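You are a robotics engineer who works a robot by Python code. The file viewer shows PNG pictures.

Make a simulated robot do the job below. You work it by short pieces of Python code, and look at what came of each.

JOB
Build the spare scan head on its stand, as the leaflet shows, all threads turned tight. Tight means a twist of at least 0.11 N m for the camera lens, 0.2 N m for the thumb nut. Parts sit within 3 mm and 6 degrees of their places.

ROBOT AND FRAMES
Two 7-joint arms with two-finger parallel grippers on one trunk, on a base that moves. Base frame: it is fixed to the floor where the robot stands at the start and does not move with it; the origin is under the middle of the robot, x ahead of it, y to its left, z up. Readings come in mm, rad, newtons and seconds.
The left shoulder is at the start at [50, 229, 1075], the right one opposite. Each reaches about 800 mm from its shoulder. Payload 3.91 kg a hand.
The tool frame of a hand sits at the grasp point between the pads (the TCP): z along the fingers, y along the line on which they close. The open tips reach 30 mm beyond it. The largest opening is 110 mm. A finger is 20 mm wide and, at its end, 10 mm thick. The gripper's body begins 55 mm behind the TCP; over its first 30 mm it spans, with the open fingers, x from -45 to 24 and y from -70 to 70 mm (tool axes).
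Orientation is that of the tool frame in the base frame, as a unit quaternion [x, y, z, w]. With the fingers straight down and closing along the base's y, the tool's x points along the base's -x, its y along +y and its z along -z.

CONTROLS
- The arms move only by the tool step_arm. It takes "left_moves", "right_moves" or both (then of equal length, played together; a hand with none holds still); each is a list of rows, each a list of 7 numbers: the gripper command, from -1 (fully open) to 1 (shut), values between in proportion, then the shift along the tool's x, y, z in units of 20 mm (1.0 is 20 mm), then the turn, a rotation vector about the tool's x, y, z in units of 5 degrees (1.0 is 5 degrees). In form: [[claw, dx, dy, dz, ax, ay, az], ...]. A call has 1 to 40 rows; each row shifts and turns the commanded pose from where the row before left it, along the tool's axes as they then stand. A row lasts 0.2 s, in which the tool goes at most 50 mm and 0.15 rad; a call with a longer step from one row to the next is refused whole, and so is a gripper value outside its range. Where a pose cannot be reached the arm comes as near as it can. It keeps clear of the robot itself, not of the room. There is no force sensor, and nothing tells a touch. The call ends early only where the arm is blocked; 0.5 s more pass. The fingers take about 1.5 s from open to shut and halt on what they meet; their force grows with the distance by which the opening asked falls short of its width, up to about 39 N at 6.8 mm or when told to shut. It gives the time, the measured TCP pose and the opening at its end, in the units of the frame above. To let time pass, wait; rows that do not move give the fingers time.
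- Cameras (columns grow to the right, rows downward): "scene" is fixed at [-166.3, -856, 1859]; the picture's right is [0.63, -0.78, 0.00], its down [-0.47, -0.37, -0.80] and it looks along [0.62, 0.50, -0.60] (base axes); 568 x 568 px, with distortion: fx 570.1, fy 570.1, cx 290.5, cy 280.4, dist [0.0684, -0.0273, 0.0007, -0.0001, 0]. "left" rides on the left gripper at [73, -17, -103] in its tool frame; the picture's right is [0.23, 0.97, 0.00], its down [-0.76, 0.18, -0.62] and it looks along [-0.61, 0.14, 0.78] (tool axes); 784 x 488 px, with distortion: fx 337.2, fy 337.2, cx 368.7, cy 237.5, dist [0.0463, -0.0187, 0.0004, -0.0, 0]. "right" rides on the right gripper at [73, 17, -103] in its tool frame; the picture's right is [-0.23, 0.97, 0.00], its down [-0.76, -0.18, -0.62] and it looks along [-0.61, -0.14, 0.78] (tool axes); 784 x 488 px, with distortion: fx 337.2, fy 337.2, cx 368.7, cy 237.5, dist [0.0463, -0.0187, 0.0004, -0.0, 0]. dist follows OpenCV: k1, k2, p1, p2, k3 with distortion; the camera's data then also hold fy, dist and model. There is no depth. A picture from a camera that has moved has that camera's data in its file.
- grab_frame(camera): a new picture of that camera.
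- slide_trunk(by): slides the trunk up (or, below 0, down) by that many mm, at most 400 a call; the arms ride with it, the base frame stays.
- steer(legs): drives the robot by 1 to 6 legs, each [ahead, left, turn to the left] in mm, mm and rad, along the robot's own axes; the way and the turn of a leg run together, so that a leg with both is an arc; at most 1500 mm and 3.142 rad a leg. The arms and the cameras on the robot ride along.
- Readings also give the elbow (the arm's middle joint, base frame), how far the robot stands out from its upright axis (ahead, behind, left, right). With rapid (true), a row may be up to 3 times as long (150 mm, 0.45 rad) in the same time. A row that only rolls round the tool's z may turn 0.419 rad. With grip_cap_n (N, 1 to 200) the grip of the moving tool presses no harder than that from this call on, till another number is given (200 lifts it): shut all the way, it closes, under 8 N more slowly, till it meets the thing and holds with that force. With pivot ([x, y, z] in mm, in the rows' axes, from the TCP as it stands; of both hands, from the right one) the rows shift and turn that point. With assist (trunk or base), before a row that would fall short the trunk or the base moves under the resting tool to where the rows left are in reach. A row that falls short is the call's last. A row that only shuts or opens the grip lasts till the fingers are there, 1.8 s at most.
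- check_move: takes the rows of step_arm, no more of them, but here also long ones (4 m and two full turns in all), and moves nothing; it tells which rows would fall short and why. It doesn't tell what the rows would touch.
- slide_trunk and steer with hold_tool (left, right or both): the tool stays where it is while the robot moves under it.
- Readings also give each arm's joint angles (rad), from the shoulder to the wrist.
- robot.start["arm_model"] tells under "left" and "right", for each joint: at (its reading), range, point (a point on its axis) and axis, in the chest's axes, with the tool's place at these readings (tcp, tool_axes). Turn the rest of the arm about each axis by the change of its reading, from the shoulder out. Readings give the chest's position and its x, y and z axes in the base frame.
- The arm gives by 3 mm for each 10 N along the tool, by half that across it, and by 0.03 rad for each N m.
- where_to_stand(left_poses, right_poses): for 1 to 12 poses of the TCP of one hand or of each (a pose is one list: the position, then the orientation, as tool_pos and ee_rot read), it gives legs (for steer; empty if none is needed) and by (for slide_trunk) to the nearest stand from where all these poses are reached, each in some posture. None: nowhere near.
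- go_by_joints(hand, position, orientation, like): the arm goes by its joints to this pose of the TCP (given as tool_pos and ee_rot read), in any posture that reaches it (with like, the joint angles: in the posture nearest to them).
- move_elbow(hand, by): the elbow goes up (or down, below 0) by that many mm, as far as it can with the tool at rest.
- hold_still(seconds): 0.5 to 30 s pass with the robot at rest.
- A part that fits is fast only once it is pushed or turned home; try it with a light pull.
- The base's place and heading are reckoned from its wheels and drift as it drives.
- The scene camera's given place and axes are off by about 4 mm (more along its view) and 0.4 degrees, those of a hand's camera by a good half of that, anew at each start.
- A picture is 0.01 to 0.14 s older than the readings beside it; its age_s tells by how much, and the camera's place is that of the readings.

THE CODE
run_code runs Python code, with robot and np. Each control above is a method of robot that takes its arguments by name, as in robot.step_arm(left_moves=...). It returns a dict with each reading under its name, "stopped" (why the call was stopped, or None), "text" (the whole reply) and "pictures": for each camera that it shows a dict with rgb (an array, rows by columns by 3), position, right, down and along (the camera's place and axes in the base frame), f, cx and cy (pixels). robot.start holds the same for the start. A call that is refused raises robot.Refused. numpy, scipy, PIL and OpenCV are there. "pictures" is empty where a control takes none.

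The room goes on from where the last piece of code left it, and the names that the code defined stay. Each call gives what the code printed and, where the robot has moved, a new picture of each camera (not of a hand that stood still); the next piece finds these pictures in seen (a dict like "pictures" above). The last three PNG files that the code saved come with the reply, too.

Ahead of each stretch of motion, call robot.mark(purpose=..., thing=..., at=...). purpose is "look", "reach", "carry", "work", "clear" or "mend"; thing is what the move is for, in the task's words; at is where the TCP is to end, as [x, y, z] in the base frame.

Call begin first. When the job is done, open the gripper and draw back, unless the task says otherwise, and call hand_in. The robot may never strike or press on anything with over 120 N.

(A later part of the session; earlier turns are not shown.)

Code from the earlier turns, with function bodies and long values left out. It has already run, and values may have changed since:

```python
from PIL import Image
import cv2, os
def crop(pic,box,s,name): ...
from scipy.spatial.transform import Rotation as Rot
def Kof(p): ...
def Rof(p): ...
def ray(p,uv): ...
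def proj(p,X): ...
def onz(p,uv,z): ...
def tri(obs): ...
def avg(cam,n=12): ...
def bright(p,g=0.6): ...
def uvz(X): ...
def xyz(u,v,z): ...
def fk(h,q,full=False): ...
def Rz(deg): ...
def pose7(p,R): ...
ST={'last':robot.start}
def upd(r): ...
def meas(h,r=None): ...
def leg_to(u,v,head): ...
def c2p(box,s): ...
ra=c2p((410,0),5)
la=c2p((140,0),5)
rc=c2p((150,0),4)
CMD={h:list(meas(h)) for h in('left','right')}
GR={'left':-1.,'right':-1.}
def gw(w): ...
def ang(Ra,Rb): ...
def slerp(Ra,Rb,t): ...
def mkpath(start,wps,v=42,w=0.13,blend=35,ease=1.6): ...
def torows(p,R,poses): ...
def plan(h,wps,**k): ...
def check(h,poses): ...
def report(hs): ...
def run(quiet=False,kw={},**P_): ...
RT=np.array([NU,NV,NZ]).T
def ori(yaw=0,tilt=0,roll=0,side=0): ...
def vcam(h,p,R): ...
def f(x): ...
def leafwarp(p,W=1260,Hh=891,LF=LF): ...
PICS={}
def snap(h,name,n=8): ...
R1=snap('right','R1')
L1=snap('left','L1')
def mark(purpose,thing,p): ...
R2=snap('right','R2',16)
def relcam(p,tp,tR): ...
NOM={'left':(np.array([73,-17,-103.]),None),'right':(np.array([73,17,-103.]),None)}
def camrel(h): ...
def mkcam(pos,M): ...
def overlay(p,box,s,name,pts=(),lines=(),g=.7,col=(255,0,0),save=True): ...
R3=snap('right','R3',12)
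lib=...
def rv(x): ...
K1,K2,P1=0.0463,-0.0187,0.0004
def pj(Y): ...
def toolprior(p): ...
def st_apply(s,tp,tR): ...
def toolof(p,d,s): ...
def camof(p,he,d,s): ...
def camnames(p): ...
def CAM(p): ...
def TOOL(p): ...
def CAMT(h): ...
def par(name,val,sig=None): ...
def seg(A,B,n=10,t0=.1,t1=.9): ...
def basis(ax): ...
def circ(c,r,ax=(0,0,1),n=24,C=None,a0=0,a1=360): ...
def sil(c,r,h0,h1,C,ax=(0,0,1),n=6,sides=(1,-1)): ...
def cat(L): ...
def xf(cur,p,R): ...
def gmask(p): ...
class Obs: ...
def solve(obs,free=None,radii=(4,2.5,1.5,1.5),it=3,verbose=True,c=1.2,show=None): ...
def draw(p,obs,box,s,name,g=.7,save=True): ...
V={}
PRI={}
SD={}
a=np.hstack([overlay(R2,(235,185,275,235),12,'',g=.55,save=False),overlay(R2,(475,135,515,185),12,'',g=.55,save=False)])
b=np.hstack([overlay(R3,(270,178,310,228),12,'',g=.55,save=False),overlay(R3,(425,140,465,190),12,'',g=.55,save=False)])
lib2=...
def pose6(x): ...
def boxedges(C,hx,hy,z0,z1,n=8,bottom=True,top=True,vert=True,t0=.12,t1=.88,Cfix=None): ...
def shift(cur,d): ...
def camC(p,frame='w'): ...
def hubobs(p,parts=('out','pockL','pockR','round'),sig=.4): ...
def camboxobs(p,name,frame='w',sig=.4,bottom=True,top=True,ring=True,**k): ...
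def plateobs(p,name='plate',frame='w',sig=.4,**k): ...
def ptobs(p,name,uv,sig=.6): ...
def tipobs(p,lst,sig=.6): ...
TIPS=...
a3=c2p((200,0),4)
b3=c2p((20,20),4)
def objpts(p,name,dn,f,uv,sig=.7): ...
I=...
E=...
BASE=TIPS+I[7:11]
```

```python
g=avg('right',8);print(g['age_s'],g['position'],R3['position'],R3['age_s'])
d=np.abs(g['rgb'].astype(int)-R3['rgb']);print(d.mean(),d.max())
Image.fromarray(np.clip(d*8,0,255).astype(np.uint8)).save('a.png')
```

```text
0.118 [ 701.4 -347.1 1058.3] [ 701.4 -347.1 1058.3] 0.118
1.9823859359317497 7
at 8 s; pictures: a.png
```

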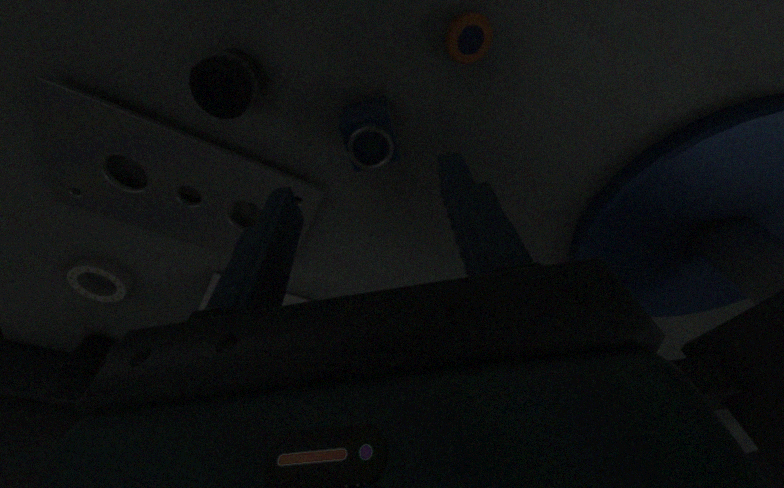

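```python
r=upd(robot.hold_still(seconds=0.5));print(r['text'])
R3b=snap('right','R3b',12);toolprior(R3b);print(R3b['est'],R3['est'])
k=R3b['rgb'].mean()/R3['rgb'].mean()
d=np.abs(R3b['rgb'].astype(float)-R3['rgb']*k);print(d.mean(),d.max())
Image.fromarray(np.clip(d*8,0,255).astype(np.uint8)).save('a.png')
```

```text
t: 8.1
left_tool_pos: [774.5, 71.5, 1318.2]
left_ee_rot: [0.134, 0.991, -0.001, 0.001]
left_width: 110.1
left_joint angles: [2.871, 0.246, -2.416, 1.051, 2.742, -2.011, 0.506]
left_elbow: [580.0, 247.4, 1361.3]
right_tool_pos: [775.8, -331.8, 954.9]
right_ee_rot: [-0.205, 0.979, -0.001, 0.003]
right_width: 62.0
right_joint angles: [2.136, 0.691, -2.15, 1.646, 1.986, -1.36, 0.098]
right_elbow: [508.9, -459.1, 1199.9]
trunk travel left (down, up): [-295.0, 208.0]
robot x, y, heading: [361.2, 6.2, -0.272]
stands out: [543.0, 295.0, 365.0, 487.0]
chest position: [362.7, 10.4, 1074.6]
chest axes: [[0.963, -0.2695, 0.0], [0.2695, 0.963, 0.0], [0.0, 0.0, 1.0]]
[[ 836.45 -110.95  954.9 ]
 [ 835.76 -111.15  954.85]
 [ 836.87 -112.39  955.65]
 [ 835.   -112.    955.  ]] [[ 836.31 -111.2   955.  ]
 [ 835.5  -111.17  954.6 ]
 [ 836.71 -112.68  955.63]
 [ 835.   -112.    955.  ]]
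1.3332544859323618 172.62061586105685
at 8 s; pictures: scene, a.png
```

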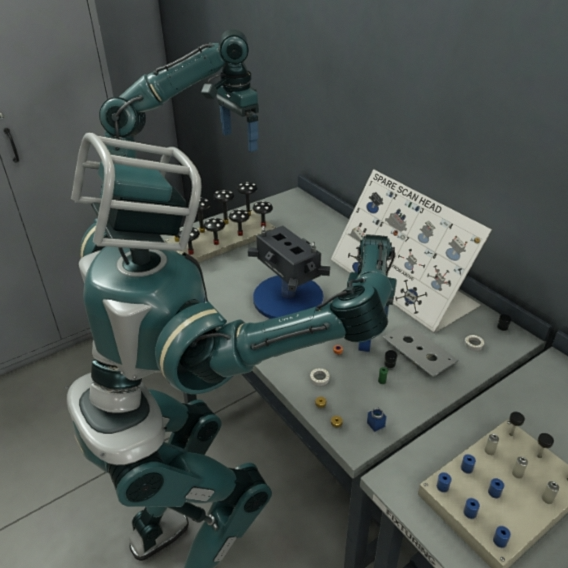

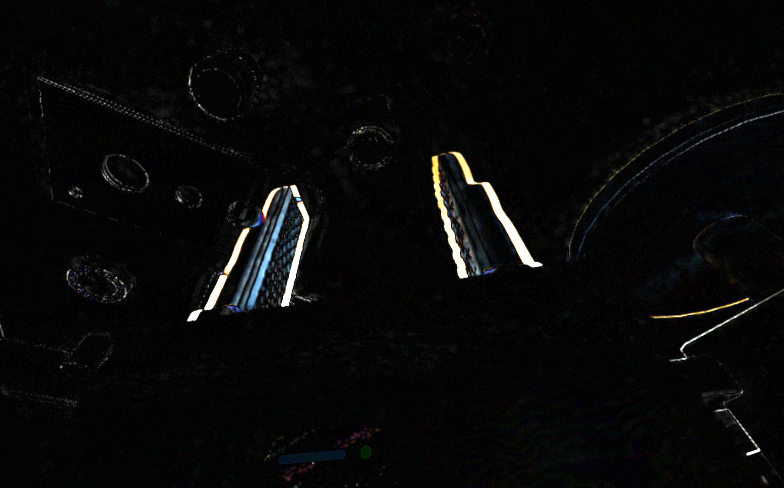

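```python
TIPS[1]=Obs(R3,['tip','w3'],lambda C,t,w:np.array([(t[0],-w[0],t[2]),(-t[0],-w[0],t[2]),(t[0],w[0],t[2])]),frame='t',uv=TIPS[1].uv,sig=.6,tag='tips');par('w3',[33.6])
BASE=TIPS+I[7:11]
E=[hubobs(R1),hubobs(L1),camboxobs(R1,'cam1'),camboxobs(R3b,'cam1'),camboxobs(L1,'cam1'),plateobs(R1),plateobs(R3b),plateobs(L1)]
solve(BASE+E,radii=(2,1.5),show=['he_right','he_left','hub','cam1','camd','tip'])
def shut(h,g=1.,**kw):
    r=upd(robot.step_arm(**{h+'_moves':[[g,0,0,0,0,0,0]]},**kw));GR[h]=g;print('width',r[h+'_width'],'t',r['t']);return r
c=V['cam1']
tg=(xyz(c[0]-.5,c[1],892),ori(c[5]),gw(46))
mark('reach','camera module',tg[0])
run(right=plan('right',[(xyz(c[0]-.5,c[1],925),ori(c[5]),gw(46)),tg],v=25))
G1=snap('right','G1');toolprior(G1);print(G1['est'])
E1=[camboxobs(G1,'cam1')];solve(E1,free=['d_G1'],radii=(4,2,1.5))
tp,tR=TOOL(G1);print('in tool',tR.T@(V['cam1'][:3]-tp))
draw(G1,E1,(230,100,510,300),4.5,'a.png');
```

```text
he_right [ 4.22  1.63 -1.47 -0.06 -0.08 -0.24] +- [0.52 0.32 0.84 0.08 0.1  0.09]
he_left [-0.17  2.01  2.71 -0.02 -0.08 -0.21] +- [0.53 0.33 0.82 0.1  0.12 0.1 ]
hub [ 790.71  164.49 1025.38   -0.02    0.01    0.8 ] +- [0.63 0.39 1.08 0.05 0.05 0.12]
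cam1 [ 836.13 -109.52  838.11   -0.      0.     42.82] +- [0.67 0.46 1.13 0.01 0.01 0.21]
camd [28.73 34.37 38.96 25.07 24.93] +- [0.09 0.32 0.34 0.14 0.21]
tip [ 9.45 -0.16 29.95] +- [0.11 0.31 0.39]
R2/tips n8 0.40; R3/tips n6 0.24; L1/tips n8 0.28; R1/orangeP n2 0.03; R3/orangeP n2 0.01; R1/ring2P n2 0.20; R3/ring2P n2 0.06; R1/hub n101 0.56; L1/hub n121 0.42; R1/cam1 n84 0.49; R3b/cam1 n83 0.51; L1/cam1 n84 0.52; R1/plate n79 0.48; R3b/plate n69 0.34; L1/plate n66 0.52
right t 9.4 uvz [ 836.65 -109.44  892.3 ] err [1.02 0.08 0.3 ] rot err deg [ 0.25 -0.06 -0.07] w 45.9 q [1.993, 0.695, -2.15, 1.67, 1.873, -1.257, 0.084] elbow [ 627.86 -309.14 1166.8 ] chest z 1076.8
[[ 836.65 -109.44  892.3 ]
 [ 835.61 -110.01  891.59]
 [ 835.57 -109.52  891.93]
 [ 835.63 -109.52  892.  ]]
d_G1 [ 0.25  0.81 -0.02  0.04 -0.09 -0.03] +- [0.11 0.07 0.19 0.07 0.07 0.07]
G1/cam1 n83 0.62
in tool [ 0.57 -0.21 53.76]
at 9 s; pictures: scene, right, a.png
```

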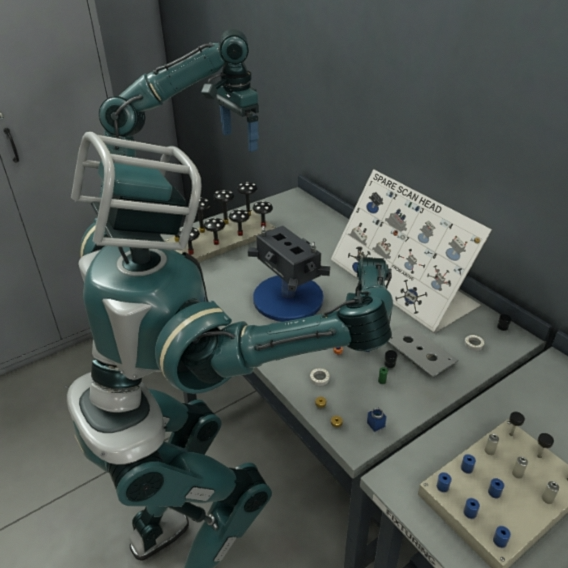

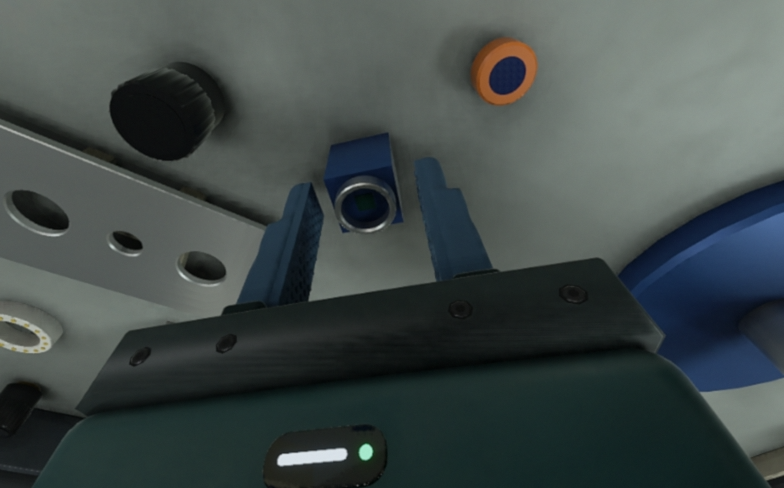

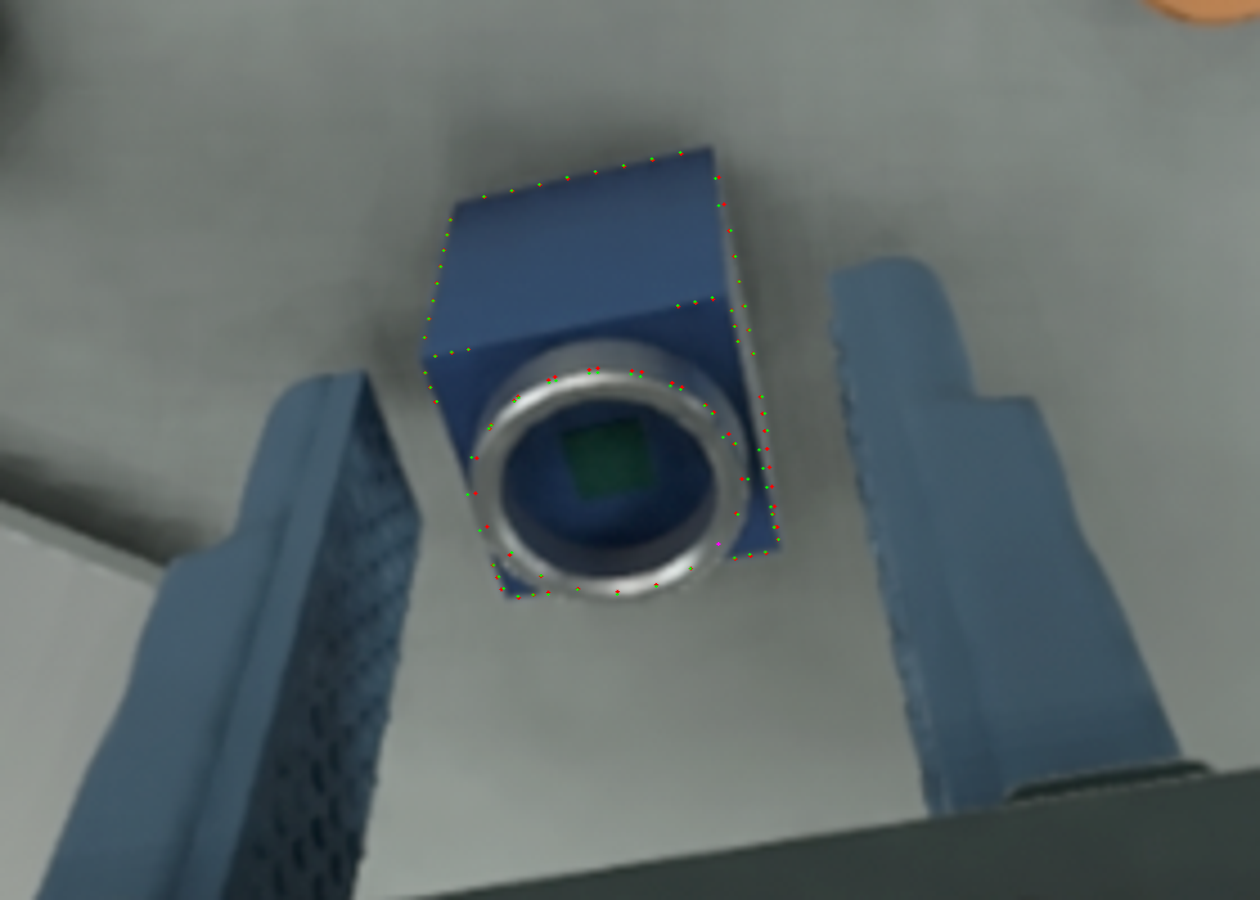

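```python
shut('right')
def hubpt(x,y,z): c,R=pose6(V['hub']); return c+R@np.array([x,y,z],float)
hy=V['hub'][5]; t=hubpt(0,40,0)
tg=(xyz(t[0],t[1],t[2]+53.8+16),ori(hy),1)
pr=plan('right',[(xyz(836,-109.5,940),ori(42.8),1,30),(xyz(825,-80,1125),ori(25),1),(xyz(t[0],t[1],1135),ori(hy),1),tg+(20,)],blend=60)
pl=plan('left',[(xyz(735,410,1150),ori(-75,35),-1)])
print(len(pr),len(pl),check('right',pr),check('left',pl))
```

```text
width 27.8 t 10.2
16 13 every row is in reach every row is in reach
at 10 s; pictures: scene, right
```

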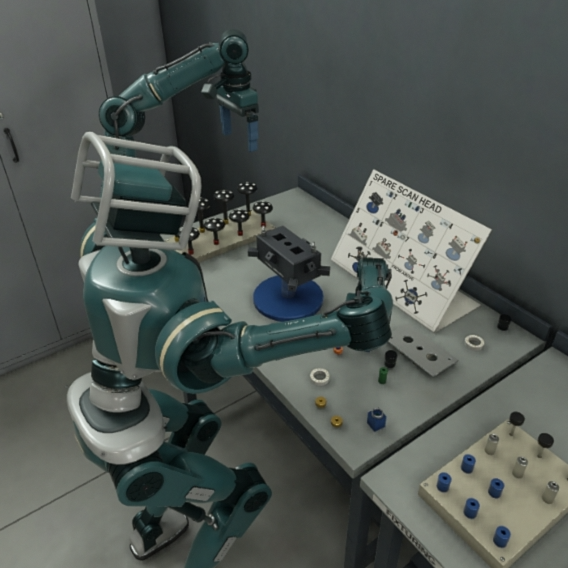

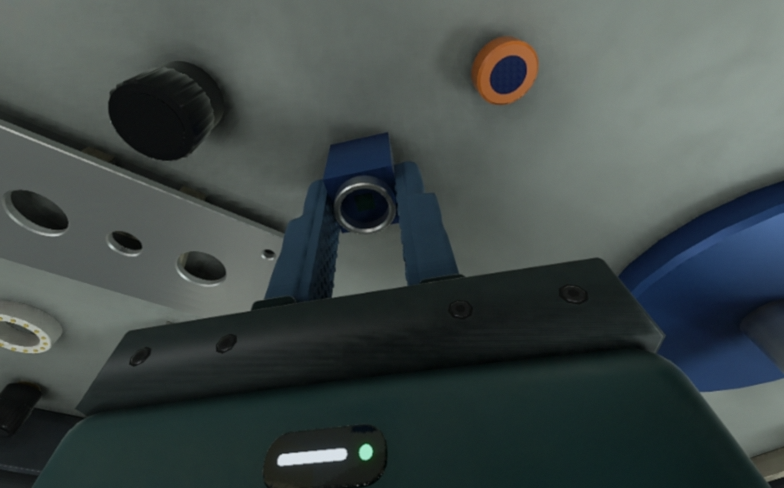

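```python
mark('carry','camera module',xyz(t[0],t[1],t[2]+33))
run(right=pr,left=pl)
A1=snap('right','A1');B1=snap('left','B1');toolprior(A1);toolprior(B1);print(A1['est'],B1['est'])
crop(bright(A1,.7),(100,0,600,300),3,'a.png');crop(bright(B1,.7),(200,0,560,300),3.5,'b.png')
```

```text
right t 13.8 uvz [ 789.15  205.7  1095.1 ] err [-1.    1.21 -0.06] rot err deg [-0.14 -0.21 -0.21] w 27.8 q [2.271, -0.171, -1.929, 1.019, 2.395, -1.583, 1.051] elbow [ 630.58  -52.25 1261.  ] chest z 1075.5
left t 13.8 uvz [ 737.31  410.71 1149.5 ] err [ 2.31  0.71 -0.5 ] rot err deg [-0.18  0.21  0.3 ] w 110.1 q [2.478, 1.267, -1.901, 1.728, 2.353, -1.604, -0.691] elbow [ 469.07  624.76 1156.4 ] chest z 1075.5
[[ 789.15  205.7  1095.1 ]
 [ 789.2   205.16 1094.79]
 [ 789.36  204.99 1094.52]
 [ 790.16  204.49 1095.16]] [[ 737.31  410.71 1149.5 ]
 [ 735.72  410.61 1149.32]
 [ 735.67  410.14 1149.91]
 [ 735.    410.   1150.  ]]
at 14 s; pictures: scene, right, left, a.png, b.png
```

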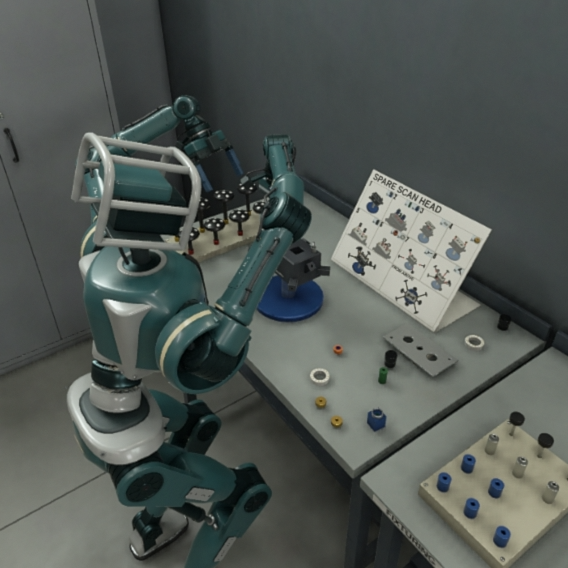

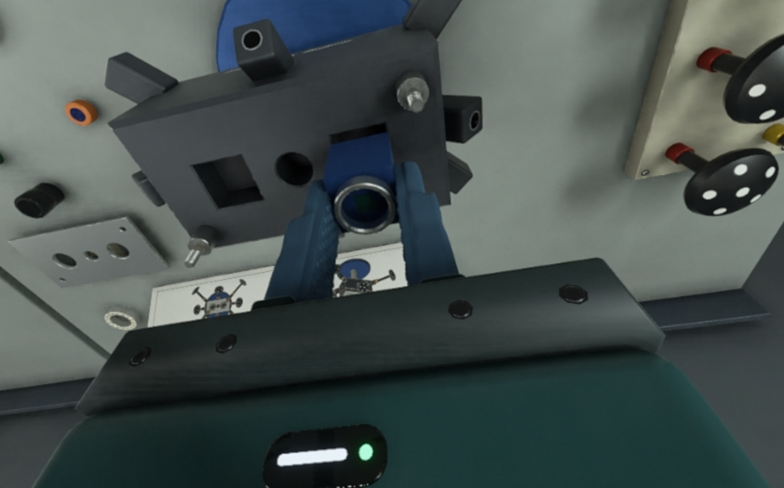

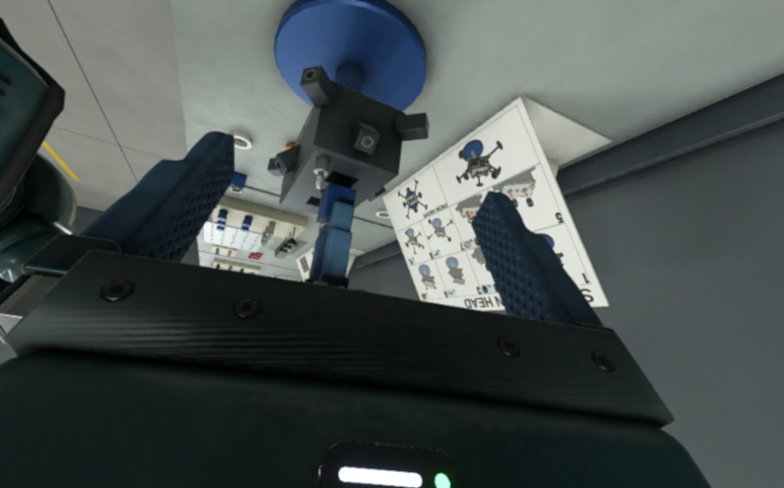

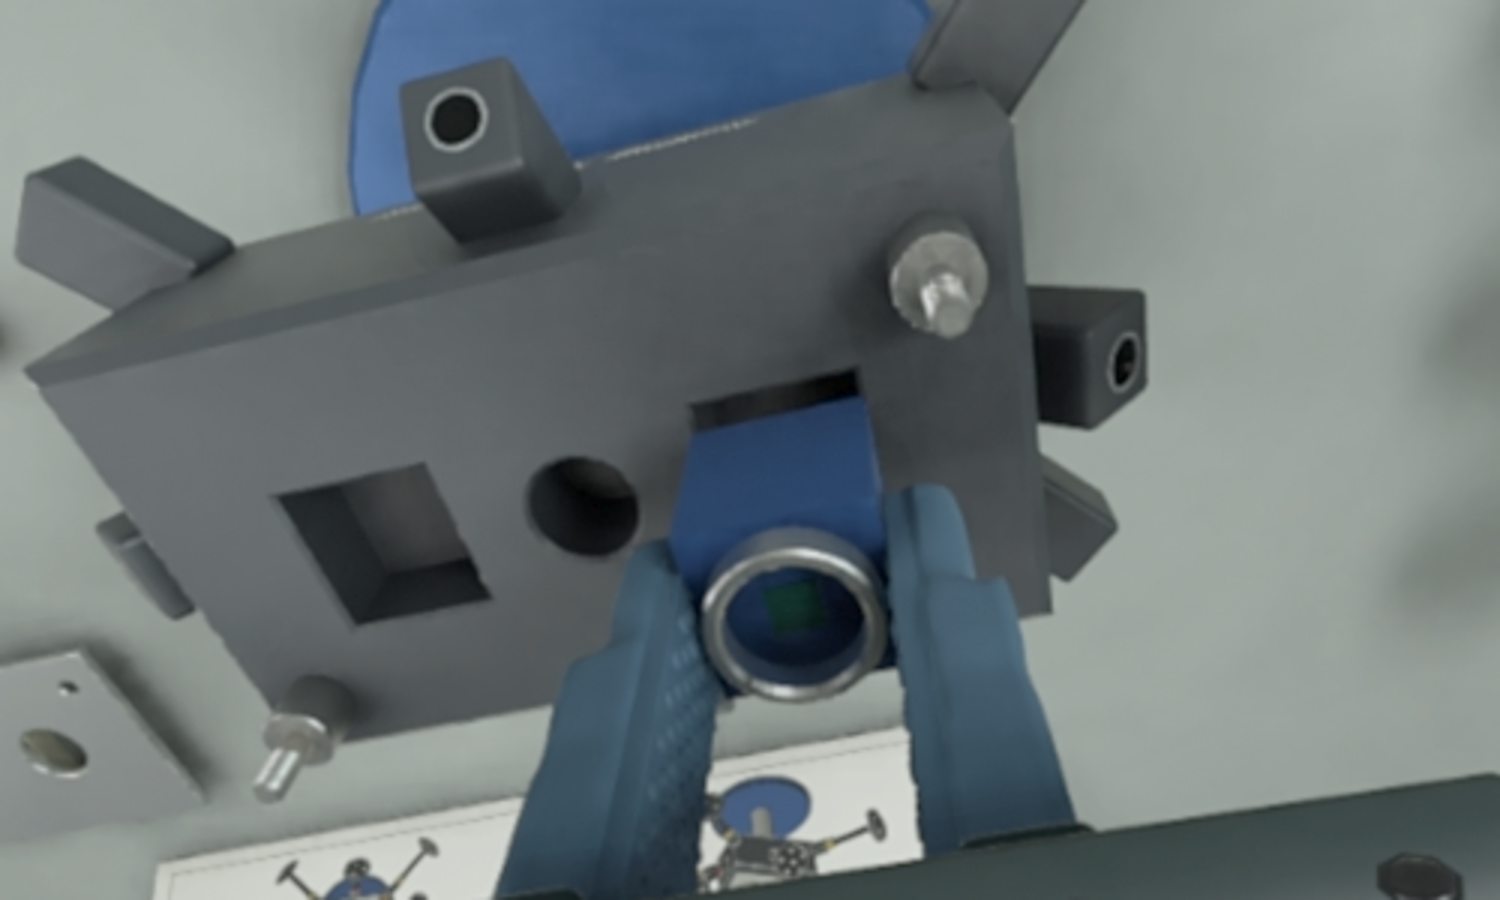

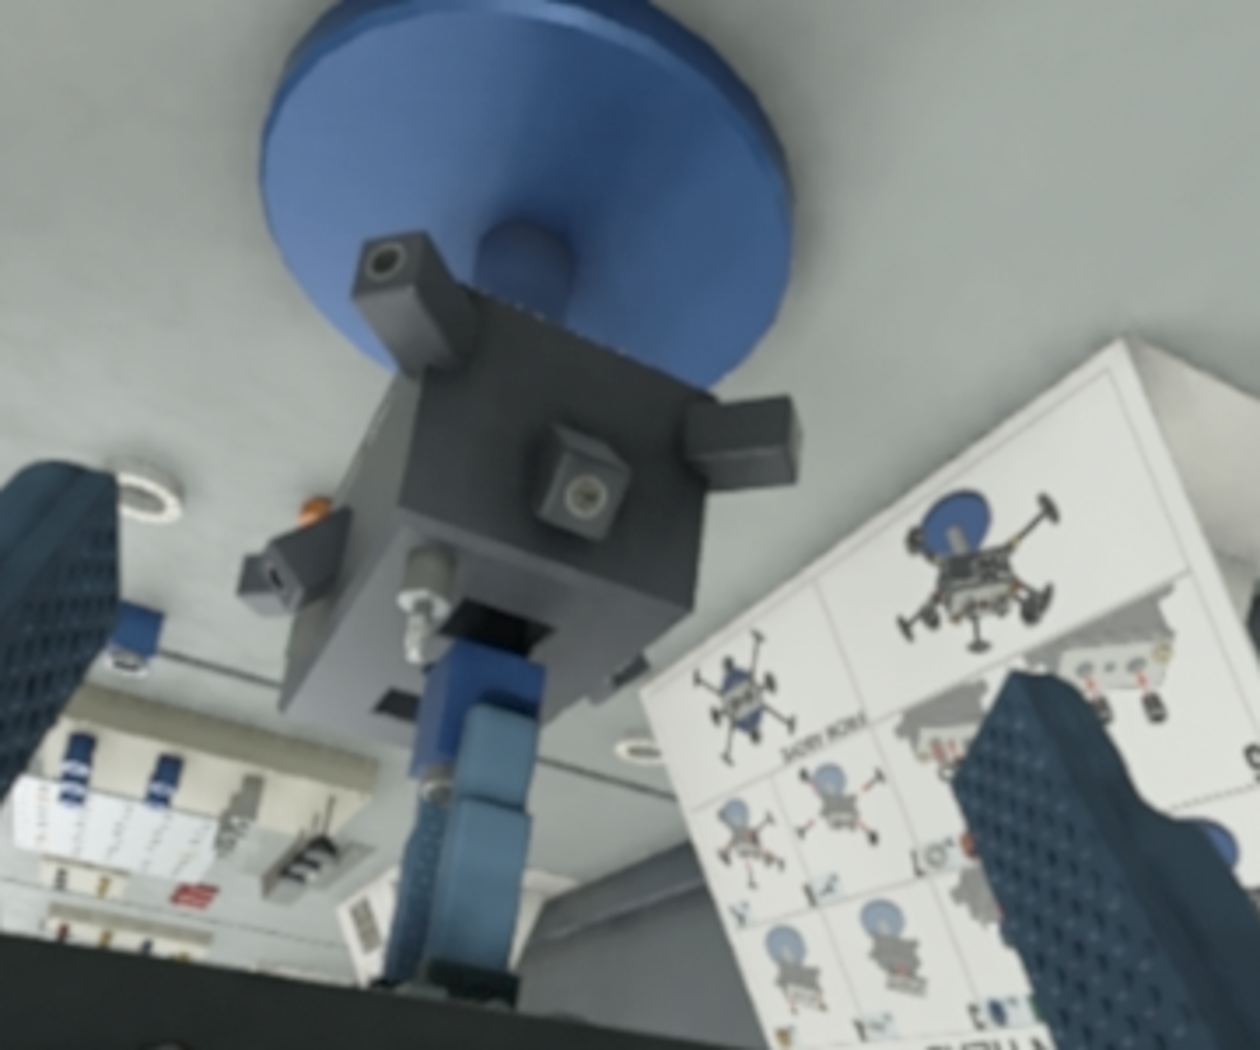

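```python
lib3=r'''
FLIP=np.diag([-1.,1,-1])
def mobs(p,name,dims,cf,holder=None,sig=.4,tag=None,base=None,**k):
    """cf(Cl,Cl0,*dims) -> curves in the thing's frame. holder: the picture of the hand that holds it"""
    B=(FLIP if holder is not None else np.eye(3)) if base is None else base
    if holder is None or holder is p:
        frame='w' if holder is None else 't';extra=[]
        def pose(x): return x[:3],rv(x[3:6])@B
    else:
        frame='w';extra=['d_'+holder['name']]
        def pose(x,d):
            tp,tR=toolof(holder,d,V['st%d'%holder['stand']]);return tp+tR@x[:3],tR@rv(x[3:6])@B
    ne=1+len(extra);c,R=pose(*[V[n] for n in [name]+extra]);Cl0=R.T@(camC(p,frame)-c)
    def fn(C,*a):
        c,R=pose(*a[:ne]);return xf(cf(R.T@(C-c),Cl0,*a[ne:]),c,R)
    return Obs(p,[name]+extra+list(dims),fn,frame=frame,tag=tag or name,sig=sig,**k)
def held(name,holder,base=FLIP):
    tp,tR=TOOL(holder);x=V[name];return tp+tR@x[:3],tR@rv(x[3:6])@base
def occl(p,polys,key='occ',grow=2):
    m=p.get(key,np.zeros((488,784),np.uint8)) if key else np.zeros((488,784),np.uint8)
    c=CAM(p);m2=np.zeros_like(m)
    for X in polys: cv2.fillConvexPoly(m2,cv2.convexHull(proj(c,X).round().astype(np.int32)),1)
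    m=m|cv2.dilate(m2,np.ones((2*grow+1,)*2,np.uint8))
    if key: p[key]=m
    return m
def boxpts(c,R,hx,hy,z0,z1): return np.array([(x,y,z) for x in(-hx,hx) for y in(-hy,hy) for z in(z0,z1)],float)@R.T+c
def cylpts(c,R,r,z0,z1): return np.vstack([circ((0,0,z),r,n=20)[0] for z in(z0,z1)])@R.T+c
def fingerpts(holder):
    tp,tR=TOOL(holder);w=holder['w']/2;out=[]
    for s in(1,-1):
        for (z0,z1,y1,x1) in((30,-10,10,10),(2,-55,18,12)): out.append(np.array([(x,s*(w+y),z) for x in(-x1,x1) for y in(0,y1) for z in(z0,z1)])@tR.T+tp)
    return out
def cf_cam(Cl,C0,d):
    h=d[0]/2;L=[boxedges(None,h,h,0,d[1],10,True,False,True,Cfix=C0)];cs=[(-h,-h),(h,-h),(h,h),(-h,h)]
    for i in range(4):
        a,b=cs[i],cs[(i+1)%4];L+=[seg((*a,d[1]),(*b,d[1]),3,.05,.16),seg((*a,d[1]),(*b,d[1]),3,.84,.95)]
    return cat(L)
def cf_camring(Cl,C0,d): return circ((0,0,d[2]),d[4]/2,n=12,C=Cl,a0=-80,a1=80)
def cf_pock(which=(1,-1,0)):
    def cf(Cl,C0,hd):
        L=[shift(boxedges(C0,hd[2]/2,hd[2]/2,0,0,8,False,True,False),(0,s*hd[3],0)) for s in which if s]
        if 0 in which: L.append(circ((0,0,0),hd[4]/2,n=20))
        return cat(L)
    return cf
def cf_hubsil(Cl,C0,hd,hb):
    """outline of the hub: far top edges (bevelled), upright edges, near bottom edges"""
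    hx,hy=hd[0]/2,hd[1]/2;cs=[(-1,-1),(1,-1),(1,1),(-1,1)];vis=[C0[1]<-hy,C0[0]>hx,C0[1]>hy,C0[0]<-hx];L=[]
    for i in range(4):
        a,b=cs[i],cs[(i+1)%4]
        if not vis[i]: L.append(seg((a[0]*(hx-hb[1]),a[1]*(hy-hb[1]),-hb[1]*0),(b[0]*(hx-hb[1]),b[1]*(hy-hb[1]),0),16,.06,.94))
    return cat(L)
def cf_stud(which=(1,-1)):
    def cf(Cl,C0,s):
        L=[]
        for k in which:
            c=np.array([-k*s[0],k*s[1],0]);L+=[sil(c,s[2]/2,2,s[3]-1,Cl,n=5),circ(c+[0,0,s[3]],s[2]/2,n=8,C=Cl,a0=-100,a1=100),sil(c,s[4]/2,s[3]+(s[5]-s[3])*.6,s[5]-1.5,Cl,n=4),circ(c+[0,0,s[5]],s[4]/2,n=4,C=Cl,a0=120,a1=240)]
        return cat(L)
    return cf
'''
open('lib3.py','w').write(lib3);exec(lib3)
par('h1',[0.5,0,53.8,0,0,0],[2,.3,1.5,.3,1.5,.3])
par('stud',[30,70,14,14,6,30],[2,2,2,3,1,4]);par('hubb',[70,0],[10,1e-5])
V['camd'][4]=20;PRI['camd'][0][4]=20
c,R=held('h1',A1)
for p in(A1,B1): p.pop('occ',None); occl(p,[boxpts(c,R,14.5,14.5,0,40)])
occl(B1,fingerpts(A1))
def camhold(p,name,holder): 
    o=mobs(p,name,['camd'],cf_cam,holder)
    return o
def hubset(p,which=(1,-1,0),studs=(1,-1),out=True):
    L=[]
    if which: L.append(mobs(p,'hub',['hubd'],cf_pock(which),tag='pock',sig=.35))
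    if out: L.append(mobs(p,'hub',['hubd','hubb'],cf_hubsil,tag='sil',sig=.5))
    if studs: L.append(mobs(p,'hub',['stud'],cf_stud(studs),tag='stud',sig=.6))
    return L
hB=camhold(B1,'h1',A1)
EA=hubset(A1)+hubset(B1,(1,),(1,))+[camhold(A1,'h1',A1)]
EO=hubset(R1)+hubset(L1)+[mobs(p,'cam1',['camd'],cf_cam) for p in(R1,L1,R3b,G1)]+[plateobs(p) for p in(R1,L1,R3b,G1,A1)]
solve(EA,free=['d_A1','d_B1','h1'],radii=(5,3),verbose=False)
solve(BASE+EA+EO,radii=(2.5,1.5,1.5))
draw(A1,EA,(100,0,600,300),3,'a.png');draw(B1,EA+[hB],(260,60,440,240),6,'b.png');
```

```text
cam1 [ 835.19 -110.24  839.21   -0.      0.     43.  ] +- [0.43 0.33 0.67 0.01 0.01 0.14]
camd [28.71 34.63 36.   26.   20.  ] +- [ 0.07  0.19 10.    3.    3.  ]
d_A1 [ 0.05 -0.19 -0.02 -0.02  0.02  0.05] +- [0.29 0.28 0.32 0.05 0.06 0.05]
d_B1 [ 0.19  0.56 -0.42  0.06 -0.02  0.06] +- [0.38 0.47 0.43 0.07 0.08 0.07]
d_G1 [-0.01  0.43  0.31 -0.   -0.01 -0.05] +- [0.32 0.32 0.35 0.06 0.06 0.06]
d_L1 [ 0.33 -0.46 -0.15 -0.07 -0.04 -0.01] +- [0.37 0.36 0.43 0.07 0.07 0.07]
d_R1 [-0.09 -0.11  0.46  0.03 -0.05  0.05] +- [0.38 0.41 0.37 0.06 0.06 0.05]
d_R3 [-0.05  0.02 -0.03  0.    0.    0.01] +- [0.46 0.47 0.5  0.08 0.08 0.08]
d_R3b [-0.41 -0.25 -0.14 -0.02  0.01 -0.02] +- [0.31 0.32 0.34 0.06 0.06 0.05]
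h1 [ 2.02 -0.02 51.69 -0.01 -0.37 -0.13] +- [0.34 0.14 0.68 0.27 0.57 0.25]
he_left [ 0.06  1.8   1.54 -0.02  0.08 -0.28] +- [0.43 0.28 0.64 0.08 0.09 0.08]
he_right [ 4.82  2.01 -2.78  0.02 -0.03 -0.24] +- [0.38 0.23 0.58 0.06 0.07 0.07]
hub [ 789.5   163.93 1027.5     0.04    0.01    0.87] +- [0.35 0.27 0.57 0.04 0.05 0.08]
hubb [70.  0.] +- [10.  0.]
hubd [ 87.32 167.86  29.44  39.77  20.24] +- [0.31 0.27 0.07 0.07 0.09]
orangeP [768.15 -84.55 853.38] +- [0.62 0.69 2.3 ]
plate [ 934.65 -203.54  854.45    0.01   -0.02    0.91] +- [0.54 0.45 0.71 0.08 0.08 0.1 ]
plated [ 89.74 169.92  39.85  26.52  15.99   0.26] +- [0.26 0.38 0.1  0.18 0.18 0.17]
ring2P [1072.37 -263.45  848.69] +- [4.65 2.07 3.74]
st1 [0. 0. 0.] +- [0. 0. 0.]
stud [29.8  69.57 13.62 14.23  5.77 29.97] +- [0.09 0.11 0.11 0.21 0.12 0.2 ]
tip [ 9.53  0.29 29.97] +- [0.1  0.23 0.38]
w3 [33.74] +- [0.21]
at 14 s; pictures: a.png, b.png
```

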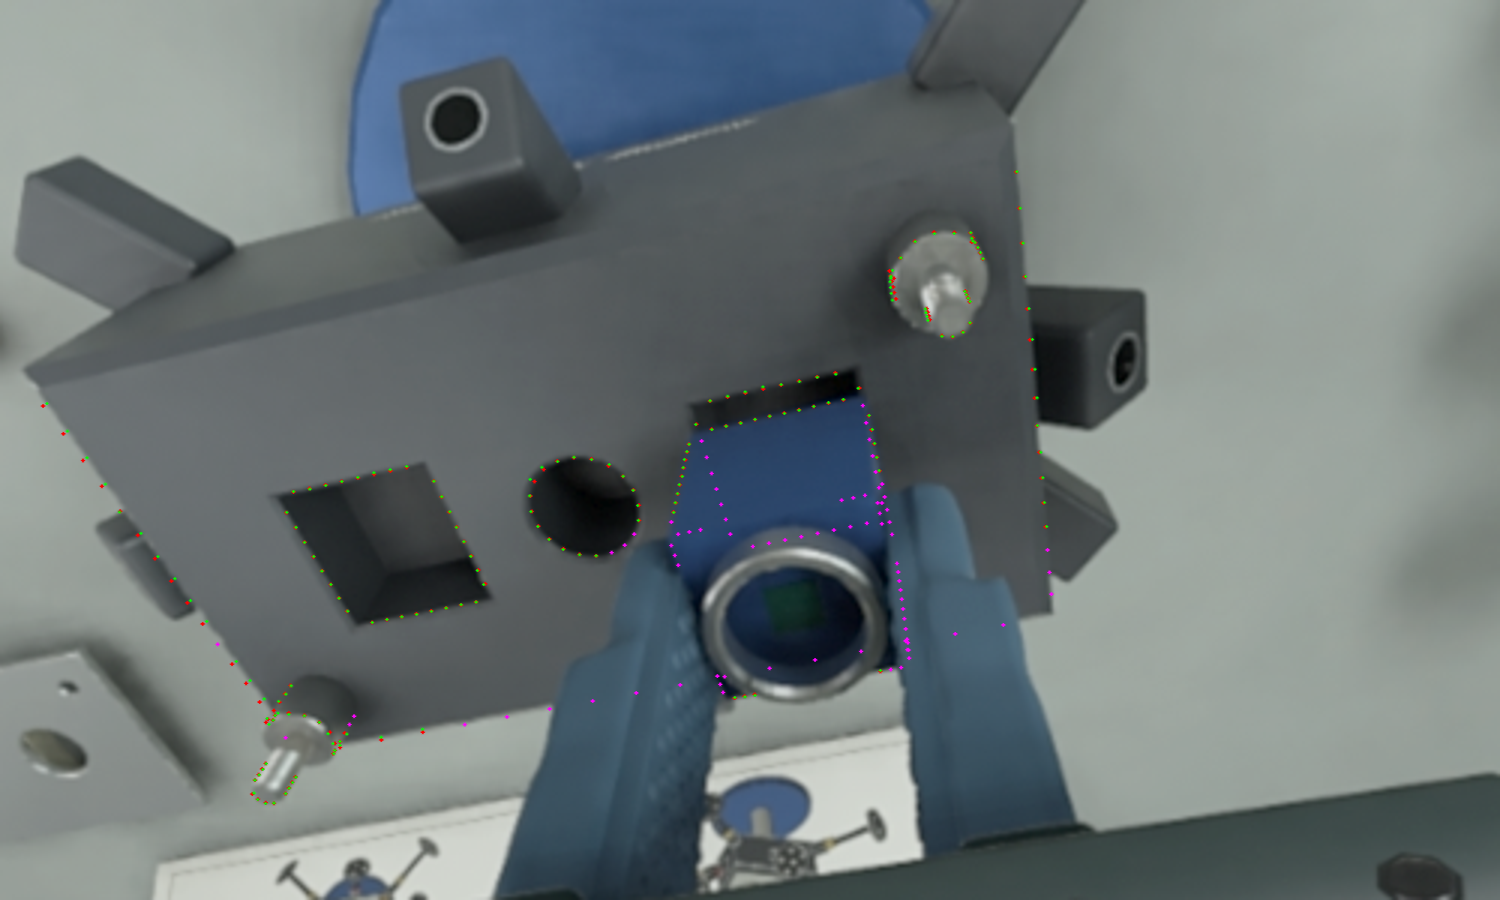

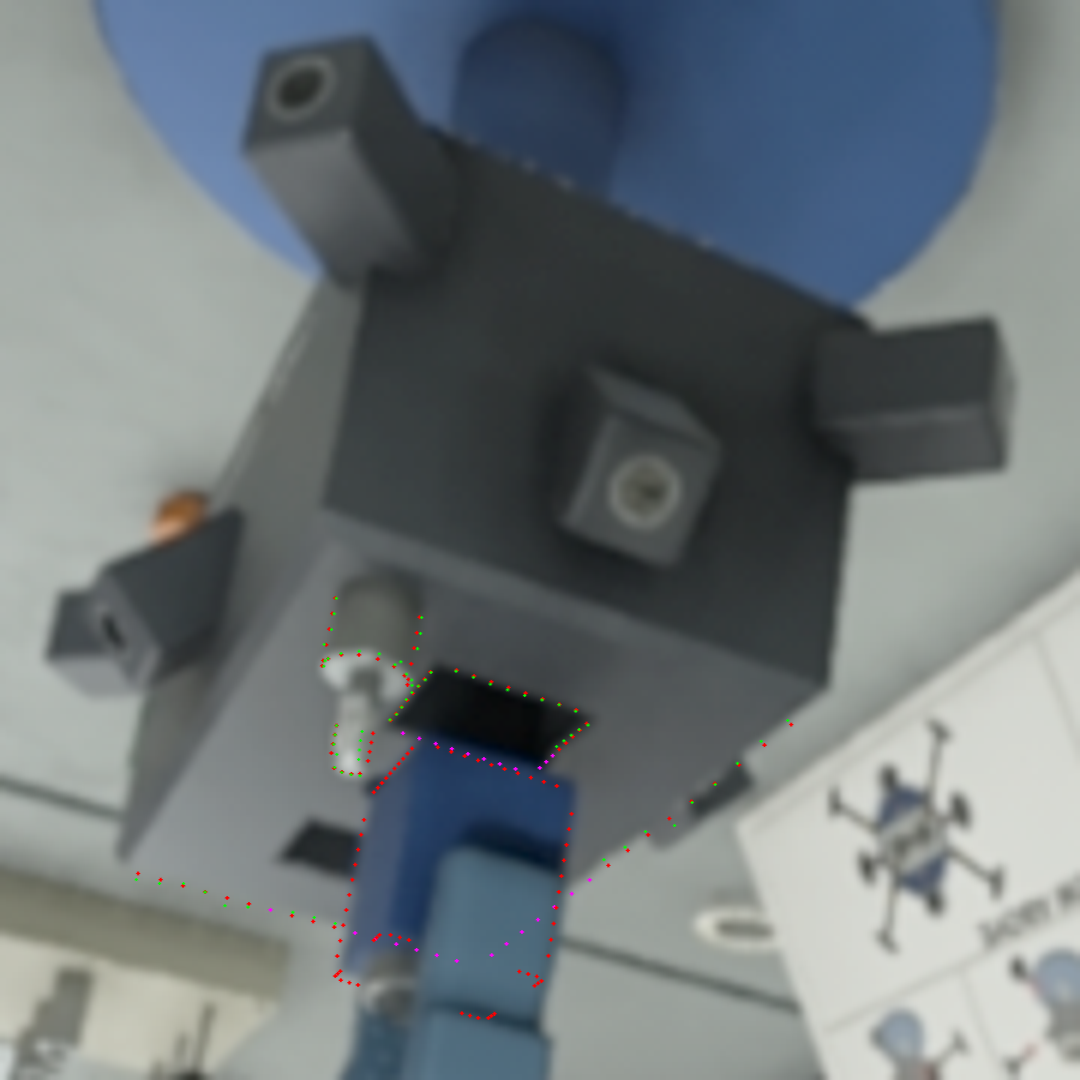

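```python
lib4=r'''
def cf_hubsil(Cl,C0,hd,hb):
    hx,hy=hd[0]/2,hd[1]/2;r=hb[1];L=[]
    for ax,s in((0,1),(0,-1),(1,1),(1,-1)):
        h=(hx,hy)[ax];l=(hy,hx)[ax]
        if s*C0[ax]>h-8: continue
        d=np.array([h-r-s*Cl[ax],-r-Cl[2]]);d/=np.linalg.norm(d);n=np.array([-d[1],d[0]]);e=np.array([h-r,-r])+r*n
        A=[0,0,e[1]];B=[0,0,e[1]];A[ax]=B[ax]=s*e[0];A[1-ax]=-l;B[1-ax]=l;L.append(seg(A,B,16,.06,.94))
    return cat(L)
def gmask(p):
    if 'gm' in p: return p['gm']
    m=np.zeros((488,784),np.uint8);c=CAMT(p['h']);w=max(p['w'],0)/2
    for s in(1,-1):
        for (z0,z1,y1,x1) in((30,-10,10,9.6),(2,-45,20,11)):
            pts=proj(c,[(x,s*(w+y),z) for x in(-x1,x1) for y in(0.2,y1) for z in(z0,z1)])
            cv2.fillConvexPoly(m,cv2.convexHull(pts.round().astype(np.int32)),1)
    body=[(0,488),(70,410),(125,325),(600,254),(665,335),(784,488)] if p['h']=='right' else [(0,345),(85,246),(615,324),(680,420),(740,488),(0,488)]
    cv2.fillPoly(m,[np.array(body)],1); p['gm']=cv2.dilate(m,np.ones((3,3),np.uint8)); return p['gm']
def setpri(name,i,val,sig): PRI[name][0][i]=val;PRI[name][1][i]=sig;V[name][i]=val
'''
open('lib4.py','w').write(lib4);exec(lib4)
lib=lib.replace("if 'occ' in s.p and s.frame=='w':","if 'occ' in s.p and s.frame=='w' and s.occ is None:");open('lib.py','w').write(lib);exec(lib[lib.index('class Obs'):])
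for p in PICS.values(): p.pop('gm',None)
setpri('hubd',3,40,.03);setpri('stud',0,30,.03);setpri('stud',1,70,.03);setpri('plated',2,40,.03);setpri('hubd',0,90,1);setpri('hubd',1,170,1);setpri('hubb',1,2,2)
par('h1',[0.5,0,53.8,0,0,0],[2,.3,1.5,.3,1.,.3])
c,R=held('h1',A1);fo=occl(B1,fingerpts(A1)+[cylpts(hubpt(-30,70,0),np.eye(3),3.5,0,30)],key=None,grow=1)
EA=hubset(A1)+hubset(B1,(1,),(1,))+[mobs(A1,'h1',['camd'],cf_cam,A1),mobs(B1,'h1',['camd'],cf_cam,A1,occ=fo)]
EO=hubset(R1)+hubset(L1)+[mobs(p,'cam1',['camd'],cf_cam) for p in(R1,L1,R3b,G1)]+[plateobs(p) for p in(R1,L1,R3b,G1,A1)]
solve(BASE+EA+EO,radii=(2.5,1.5,1.5),show=['he_right','he_left','hub','hubd','hubb','stud','cam1','camd','h1','d_A1','d_B1'])
tp,tR=TOOL(G1);print('G1 in tool',tR.T@(V['cam1'][:3]-tp))
def inhub(X): c,R=pose6(V['hub']);return R.T@(X-c)
c,R=held('h1',A1);print('bottom in hub',inhub(c),np.degrees(Rot.from_matrix(pose6(V['hub'])[1].T@R).as_rotvec()))
draw(A1,EA,(160,60,460,270),4.5,'a.png');draw(B1,EA,(280,130,400,240),9,'b.png');
# pocket depth
print(inhub(onz(CAM(A1),c2p((100,0),3)(386,573),1027.5-21)),inhub(onz(CAM(A1),c2p((100,0),3)(386,573),1027.5-16)))
```

```text
he_right [ 5.42  2.1  -3.74  0.01 -0.04 -0.24] +- [0.35 0.23 0.55 0.06 0.07 0.07]
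he_left [ 0.66  1.72  0.48 -0.03  0.07 -0.26] +- [0.41 0.28 0.58 0.08 0.09 0.08]
hub [ 789.44  164.06 1027.55    0.03    0.02    0.85] +- [0.34 0.26 0.56 0.04 0.05 0.07]
hubd [ 90.24 170.45  29.56  39.97  20.36] +- [0.37 0.26 0.06 0.03 0.08]
hubb [70.    3.55] +- [10.    0.35]
stud [29.99 69.99 13.71 14.3   5.87 30.05] +- [0.03 0.03 0.11 0.2  0.11 0.2 ]
cam1 [ 835.09 -110.65  838.88   -0.     -0.     42.97] +- [0.42 0.31 0.64 0.01 0.01 0.14]
camd [28.87 34.98 36.   26.   20.  ] +- [ 0.06  0.16 10.    3.    3.  ]
h1 [ 1.63 -0.18 53.22 -0.31  0.38 -0.22] +- [0.31 0.14 0.56 0.22 0.27 0.22]
d_A1 [ 0.07  0.23  0.07 -0.02 -0.01  0.03] +- [0.28 0.26 0.31 0.05 0.06 0.05]
d_B1 [ 0.17  0.63 -0.34  0.09 -0.02  0.07] +- [0.38 0.46 0.42 0.07 0.07 0.07]

G1 in tool [ 1.34 -0.03 53.03]
bottom in hub [-0.95 41.4  14.08] [0.43 0.14 0.25]
[ 14.94 -55.38 -21.02] [ 12.55 -52.41 -16.02]
at 14 s; pictures: a.png, b.png
```

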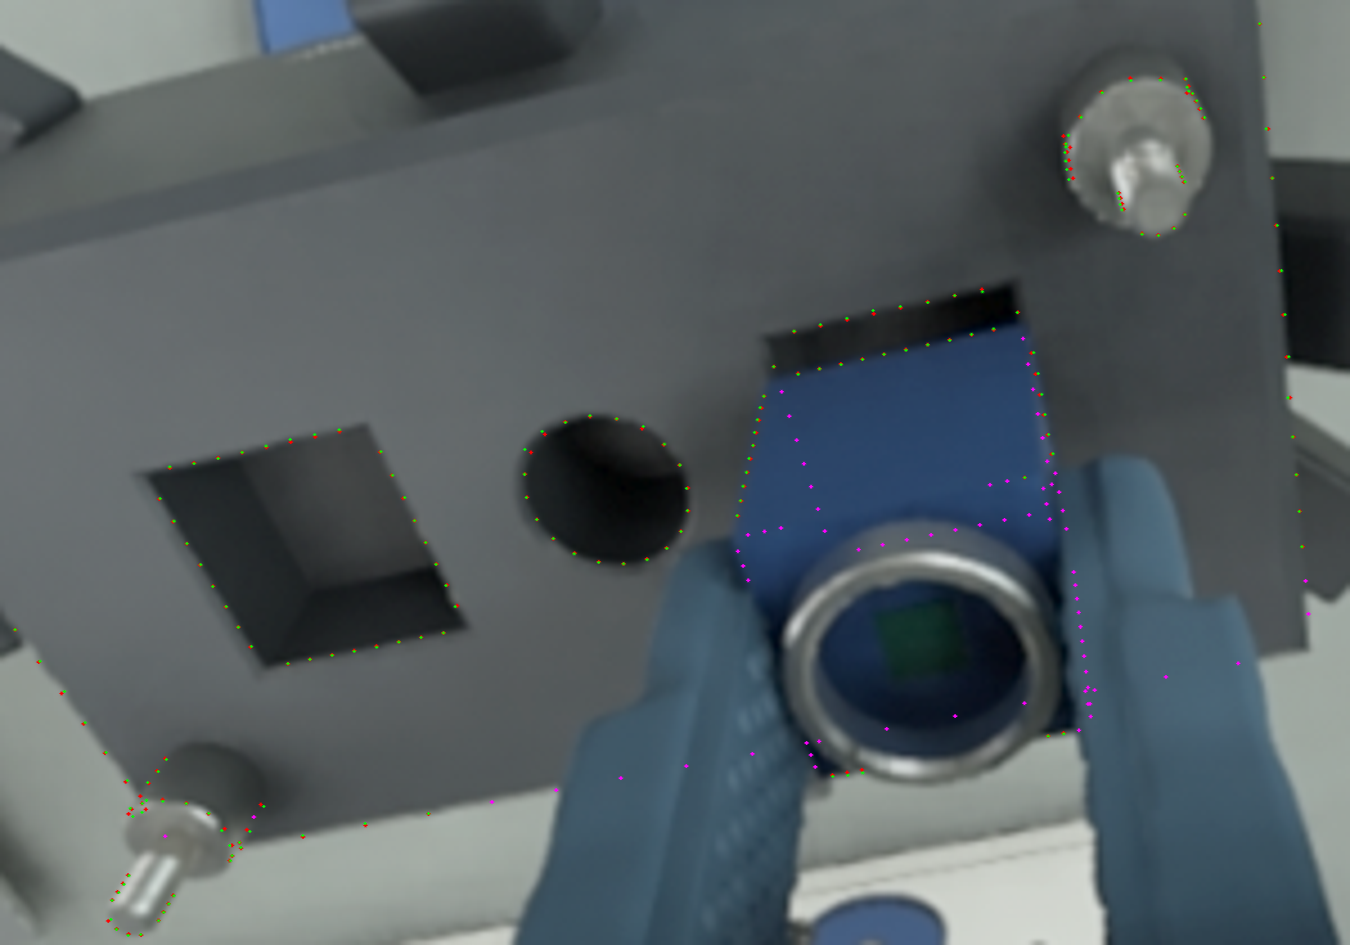

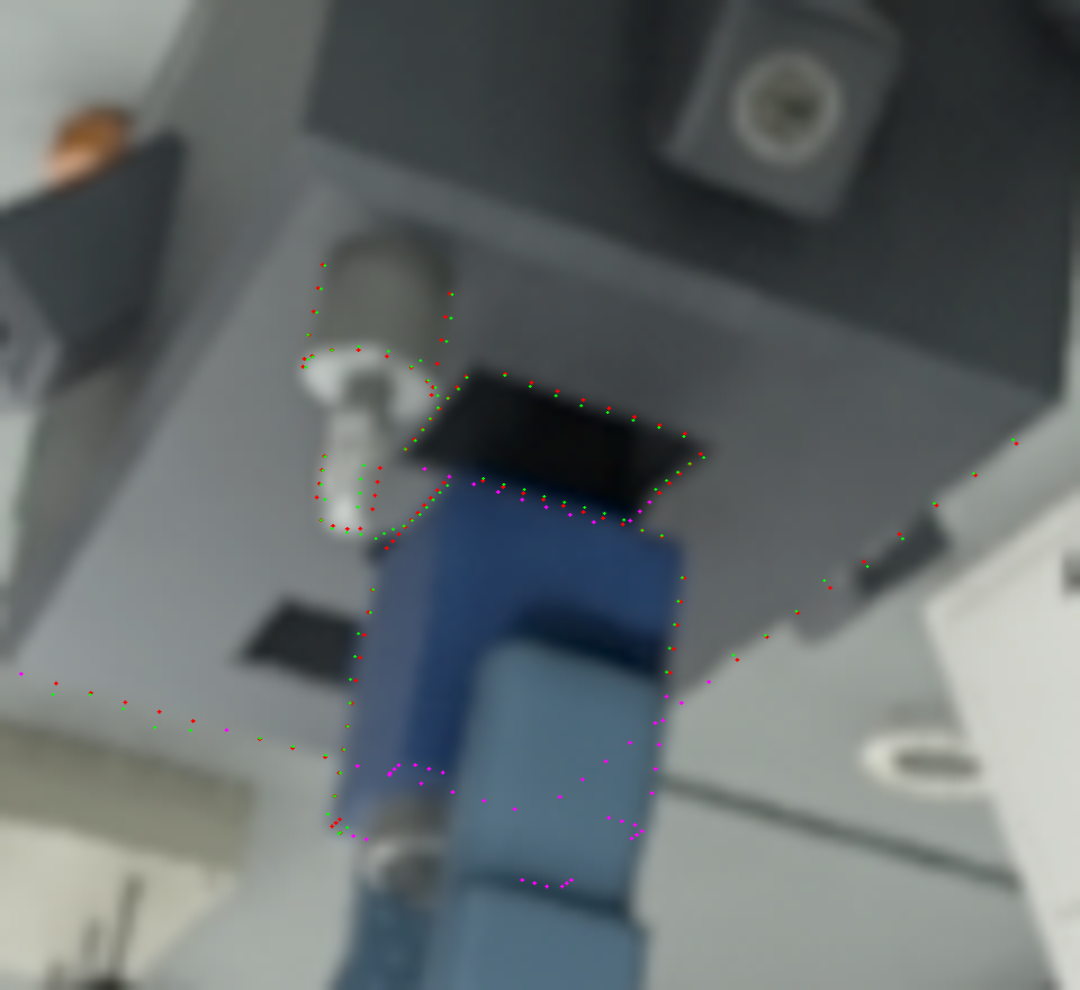

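```python
lib5=r'''
def cmd_for(pic,tp2,tR2):
    """command that brings the true tool to (tp2,tR2) (table frame), given the true and commanded poses at picture pic"""
    tp,tR=TOOL(pic);s=V['st%d'%pic['stand']];M=RT@rv([0,0,s[2]]).T
    return pic['cmd'][0]+M@(tp2-tp),M@tR2@tR.T@M.T@pic['cmd'][1]
def cmd_held(pic,name,c,R,base=FLIP,x=None):
    x=V[name] if x is None else x;tR=R@(rv(x[3:6])@base).T;return cmd_for(pic,c-tR@x[:3],tR)
def hubR(): return pose6(V['hub'])[1]
def inhub(X): c,R=pose6(V['hub']);return R.T@(X-c)
def rvd(R): return np.degrees(Rot.from_matrix(R).as_rotvec())
def shot(h,name,n=6):
    p=snap(h,name,n);toolprior(p);return p
def local(*names): 
    s=set(names);return lambda k:k in s
'''
open('lib5.py','w').write(lib5);exec(lib5)
def camcheck(tag,name,y,left=True,which=(1,-1,0),extra_occ=()):
    A=shot('right','A'+tag);B=shot('left','B'+tag) if left else None
    c,R=held(name,A);E=[]
    occl(A,[boxpts(c,R,14.5,14.5,0,40)]+list(extra_occ));E+=hubset(A,which)+[mobs(A,name,['camd'],cf_cam,A,occ=occl(A,[boxpts(hubpt(0,y,0),hubR(),15,15,-21,0)],key=None) if inhub(c)[2]<0 else None)]
    if left:
        occl(B,[boxpts(c,R,14.5,14.5,0,40)]+fingerpts(A)+list(extra_occ));fo=occl(B,fingerpts(A)+[cylpts(hubpt(-30,70,0),np.eye(3),3.5,0,30)]+list(extra_occ),key=None,grow=1)
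        V['d_B'+tag]=V['d_B1']+B1['tp'].tolist().__class__(np.r_[B1['tp']-B['tp'],0,0,0])
        E+=hubset(B,(1,) if y>0 else(),(1,))+[mobs(B,name,['camd'],cf_cam,A,occ=fo)]
    solve(E,free=['d_A'+tag,'d_B'+tag],radii=(4,2.5,1.5),verbose=False)
    return A,B,E
p1,Q1=cmd_held(A1,'h1',hubpt(0,40,3),hubR(),x=V['h1']*[1,1,1,.3,.5,.5])
print(uvz(p1-CMD['right'][0]),rvd(CMD['right'][1].T@Q1))
mark('carry','camera module',p1-[0,0,24])
run(right=plan('right',[(p1,Q1,1)],v=8))
A2,B2,E2=camcheck('2','h1',40)
c,R=held('h1',A2);print('bottom in hub',inhub(c),rvd(hubR().T@R),V['d_A2'],V['d_B2'])
draw(A2,E2,(260,90,440,250),7,'a.png');draw(B2,E2,(280,130,400,240),9,'b.png');
```

```text
[  1.01  -1.19 -11.08] [0.21 0.05 0.14]
right t 14.9 uvz [ 791.61  204.72 1084.6 ] err [0.44 1.42 0.52] rot err deg [-0.08  0.05  0.12] w 27.8 q [2.253, -0.166, -1.934, 1.038, 2.382, -1.567, 1.061] elbow [ 634.44  -52.31 1261.3 ] chest z 1075.5
bottom in hub [ 1.22 39.34  3.24] [ 0.13  0.37 -0.14] [ 0.48  0.29  0.12 -0.07 -0.03 -0.04] [ 0.19  0.41 -0.31  0.06 -0.03  0.06]
at 15 s; pictures: scene, right, a.png, b.png
```

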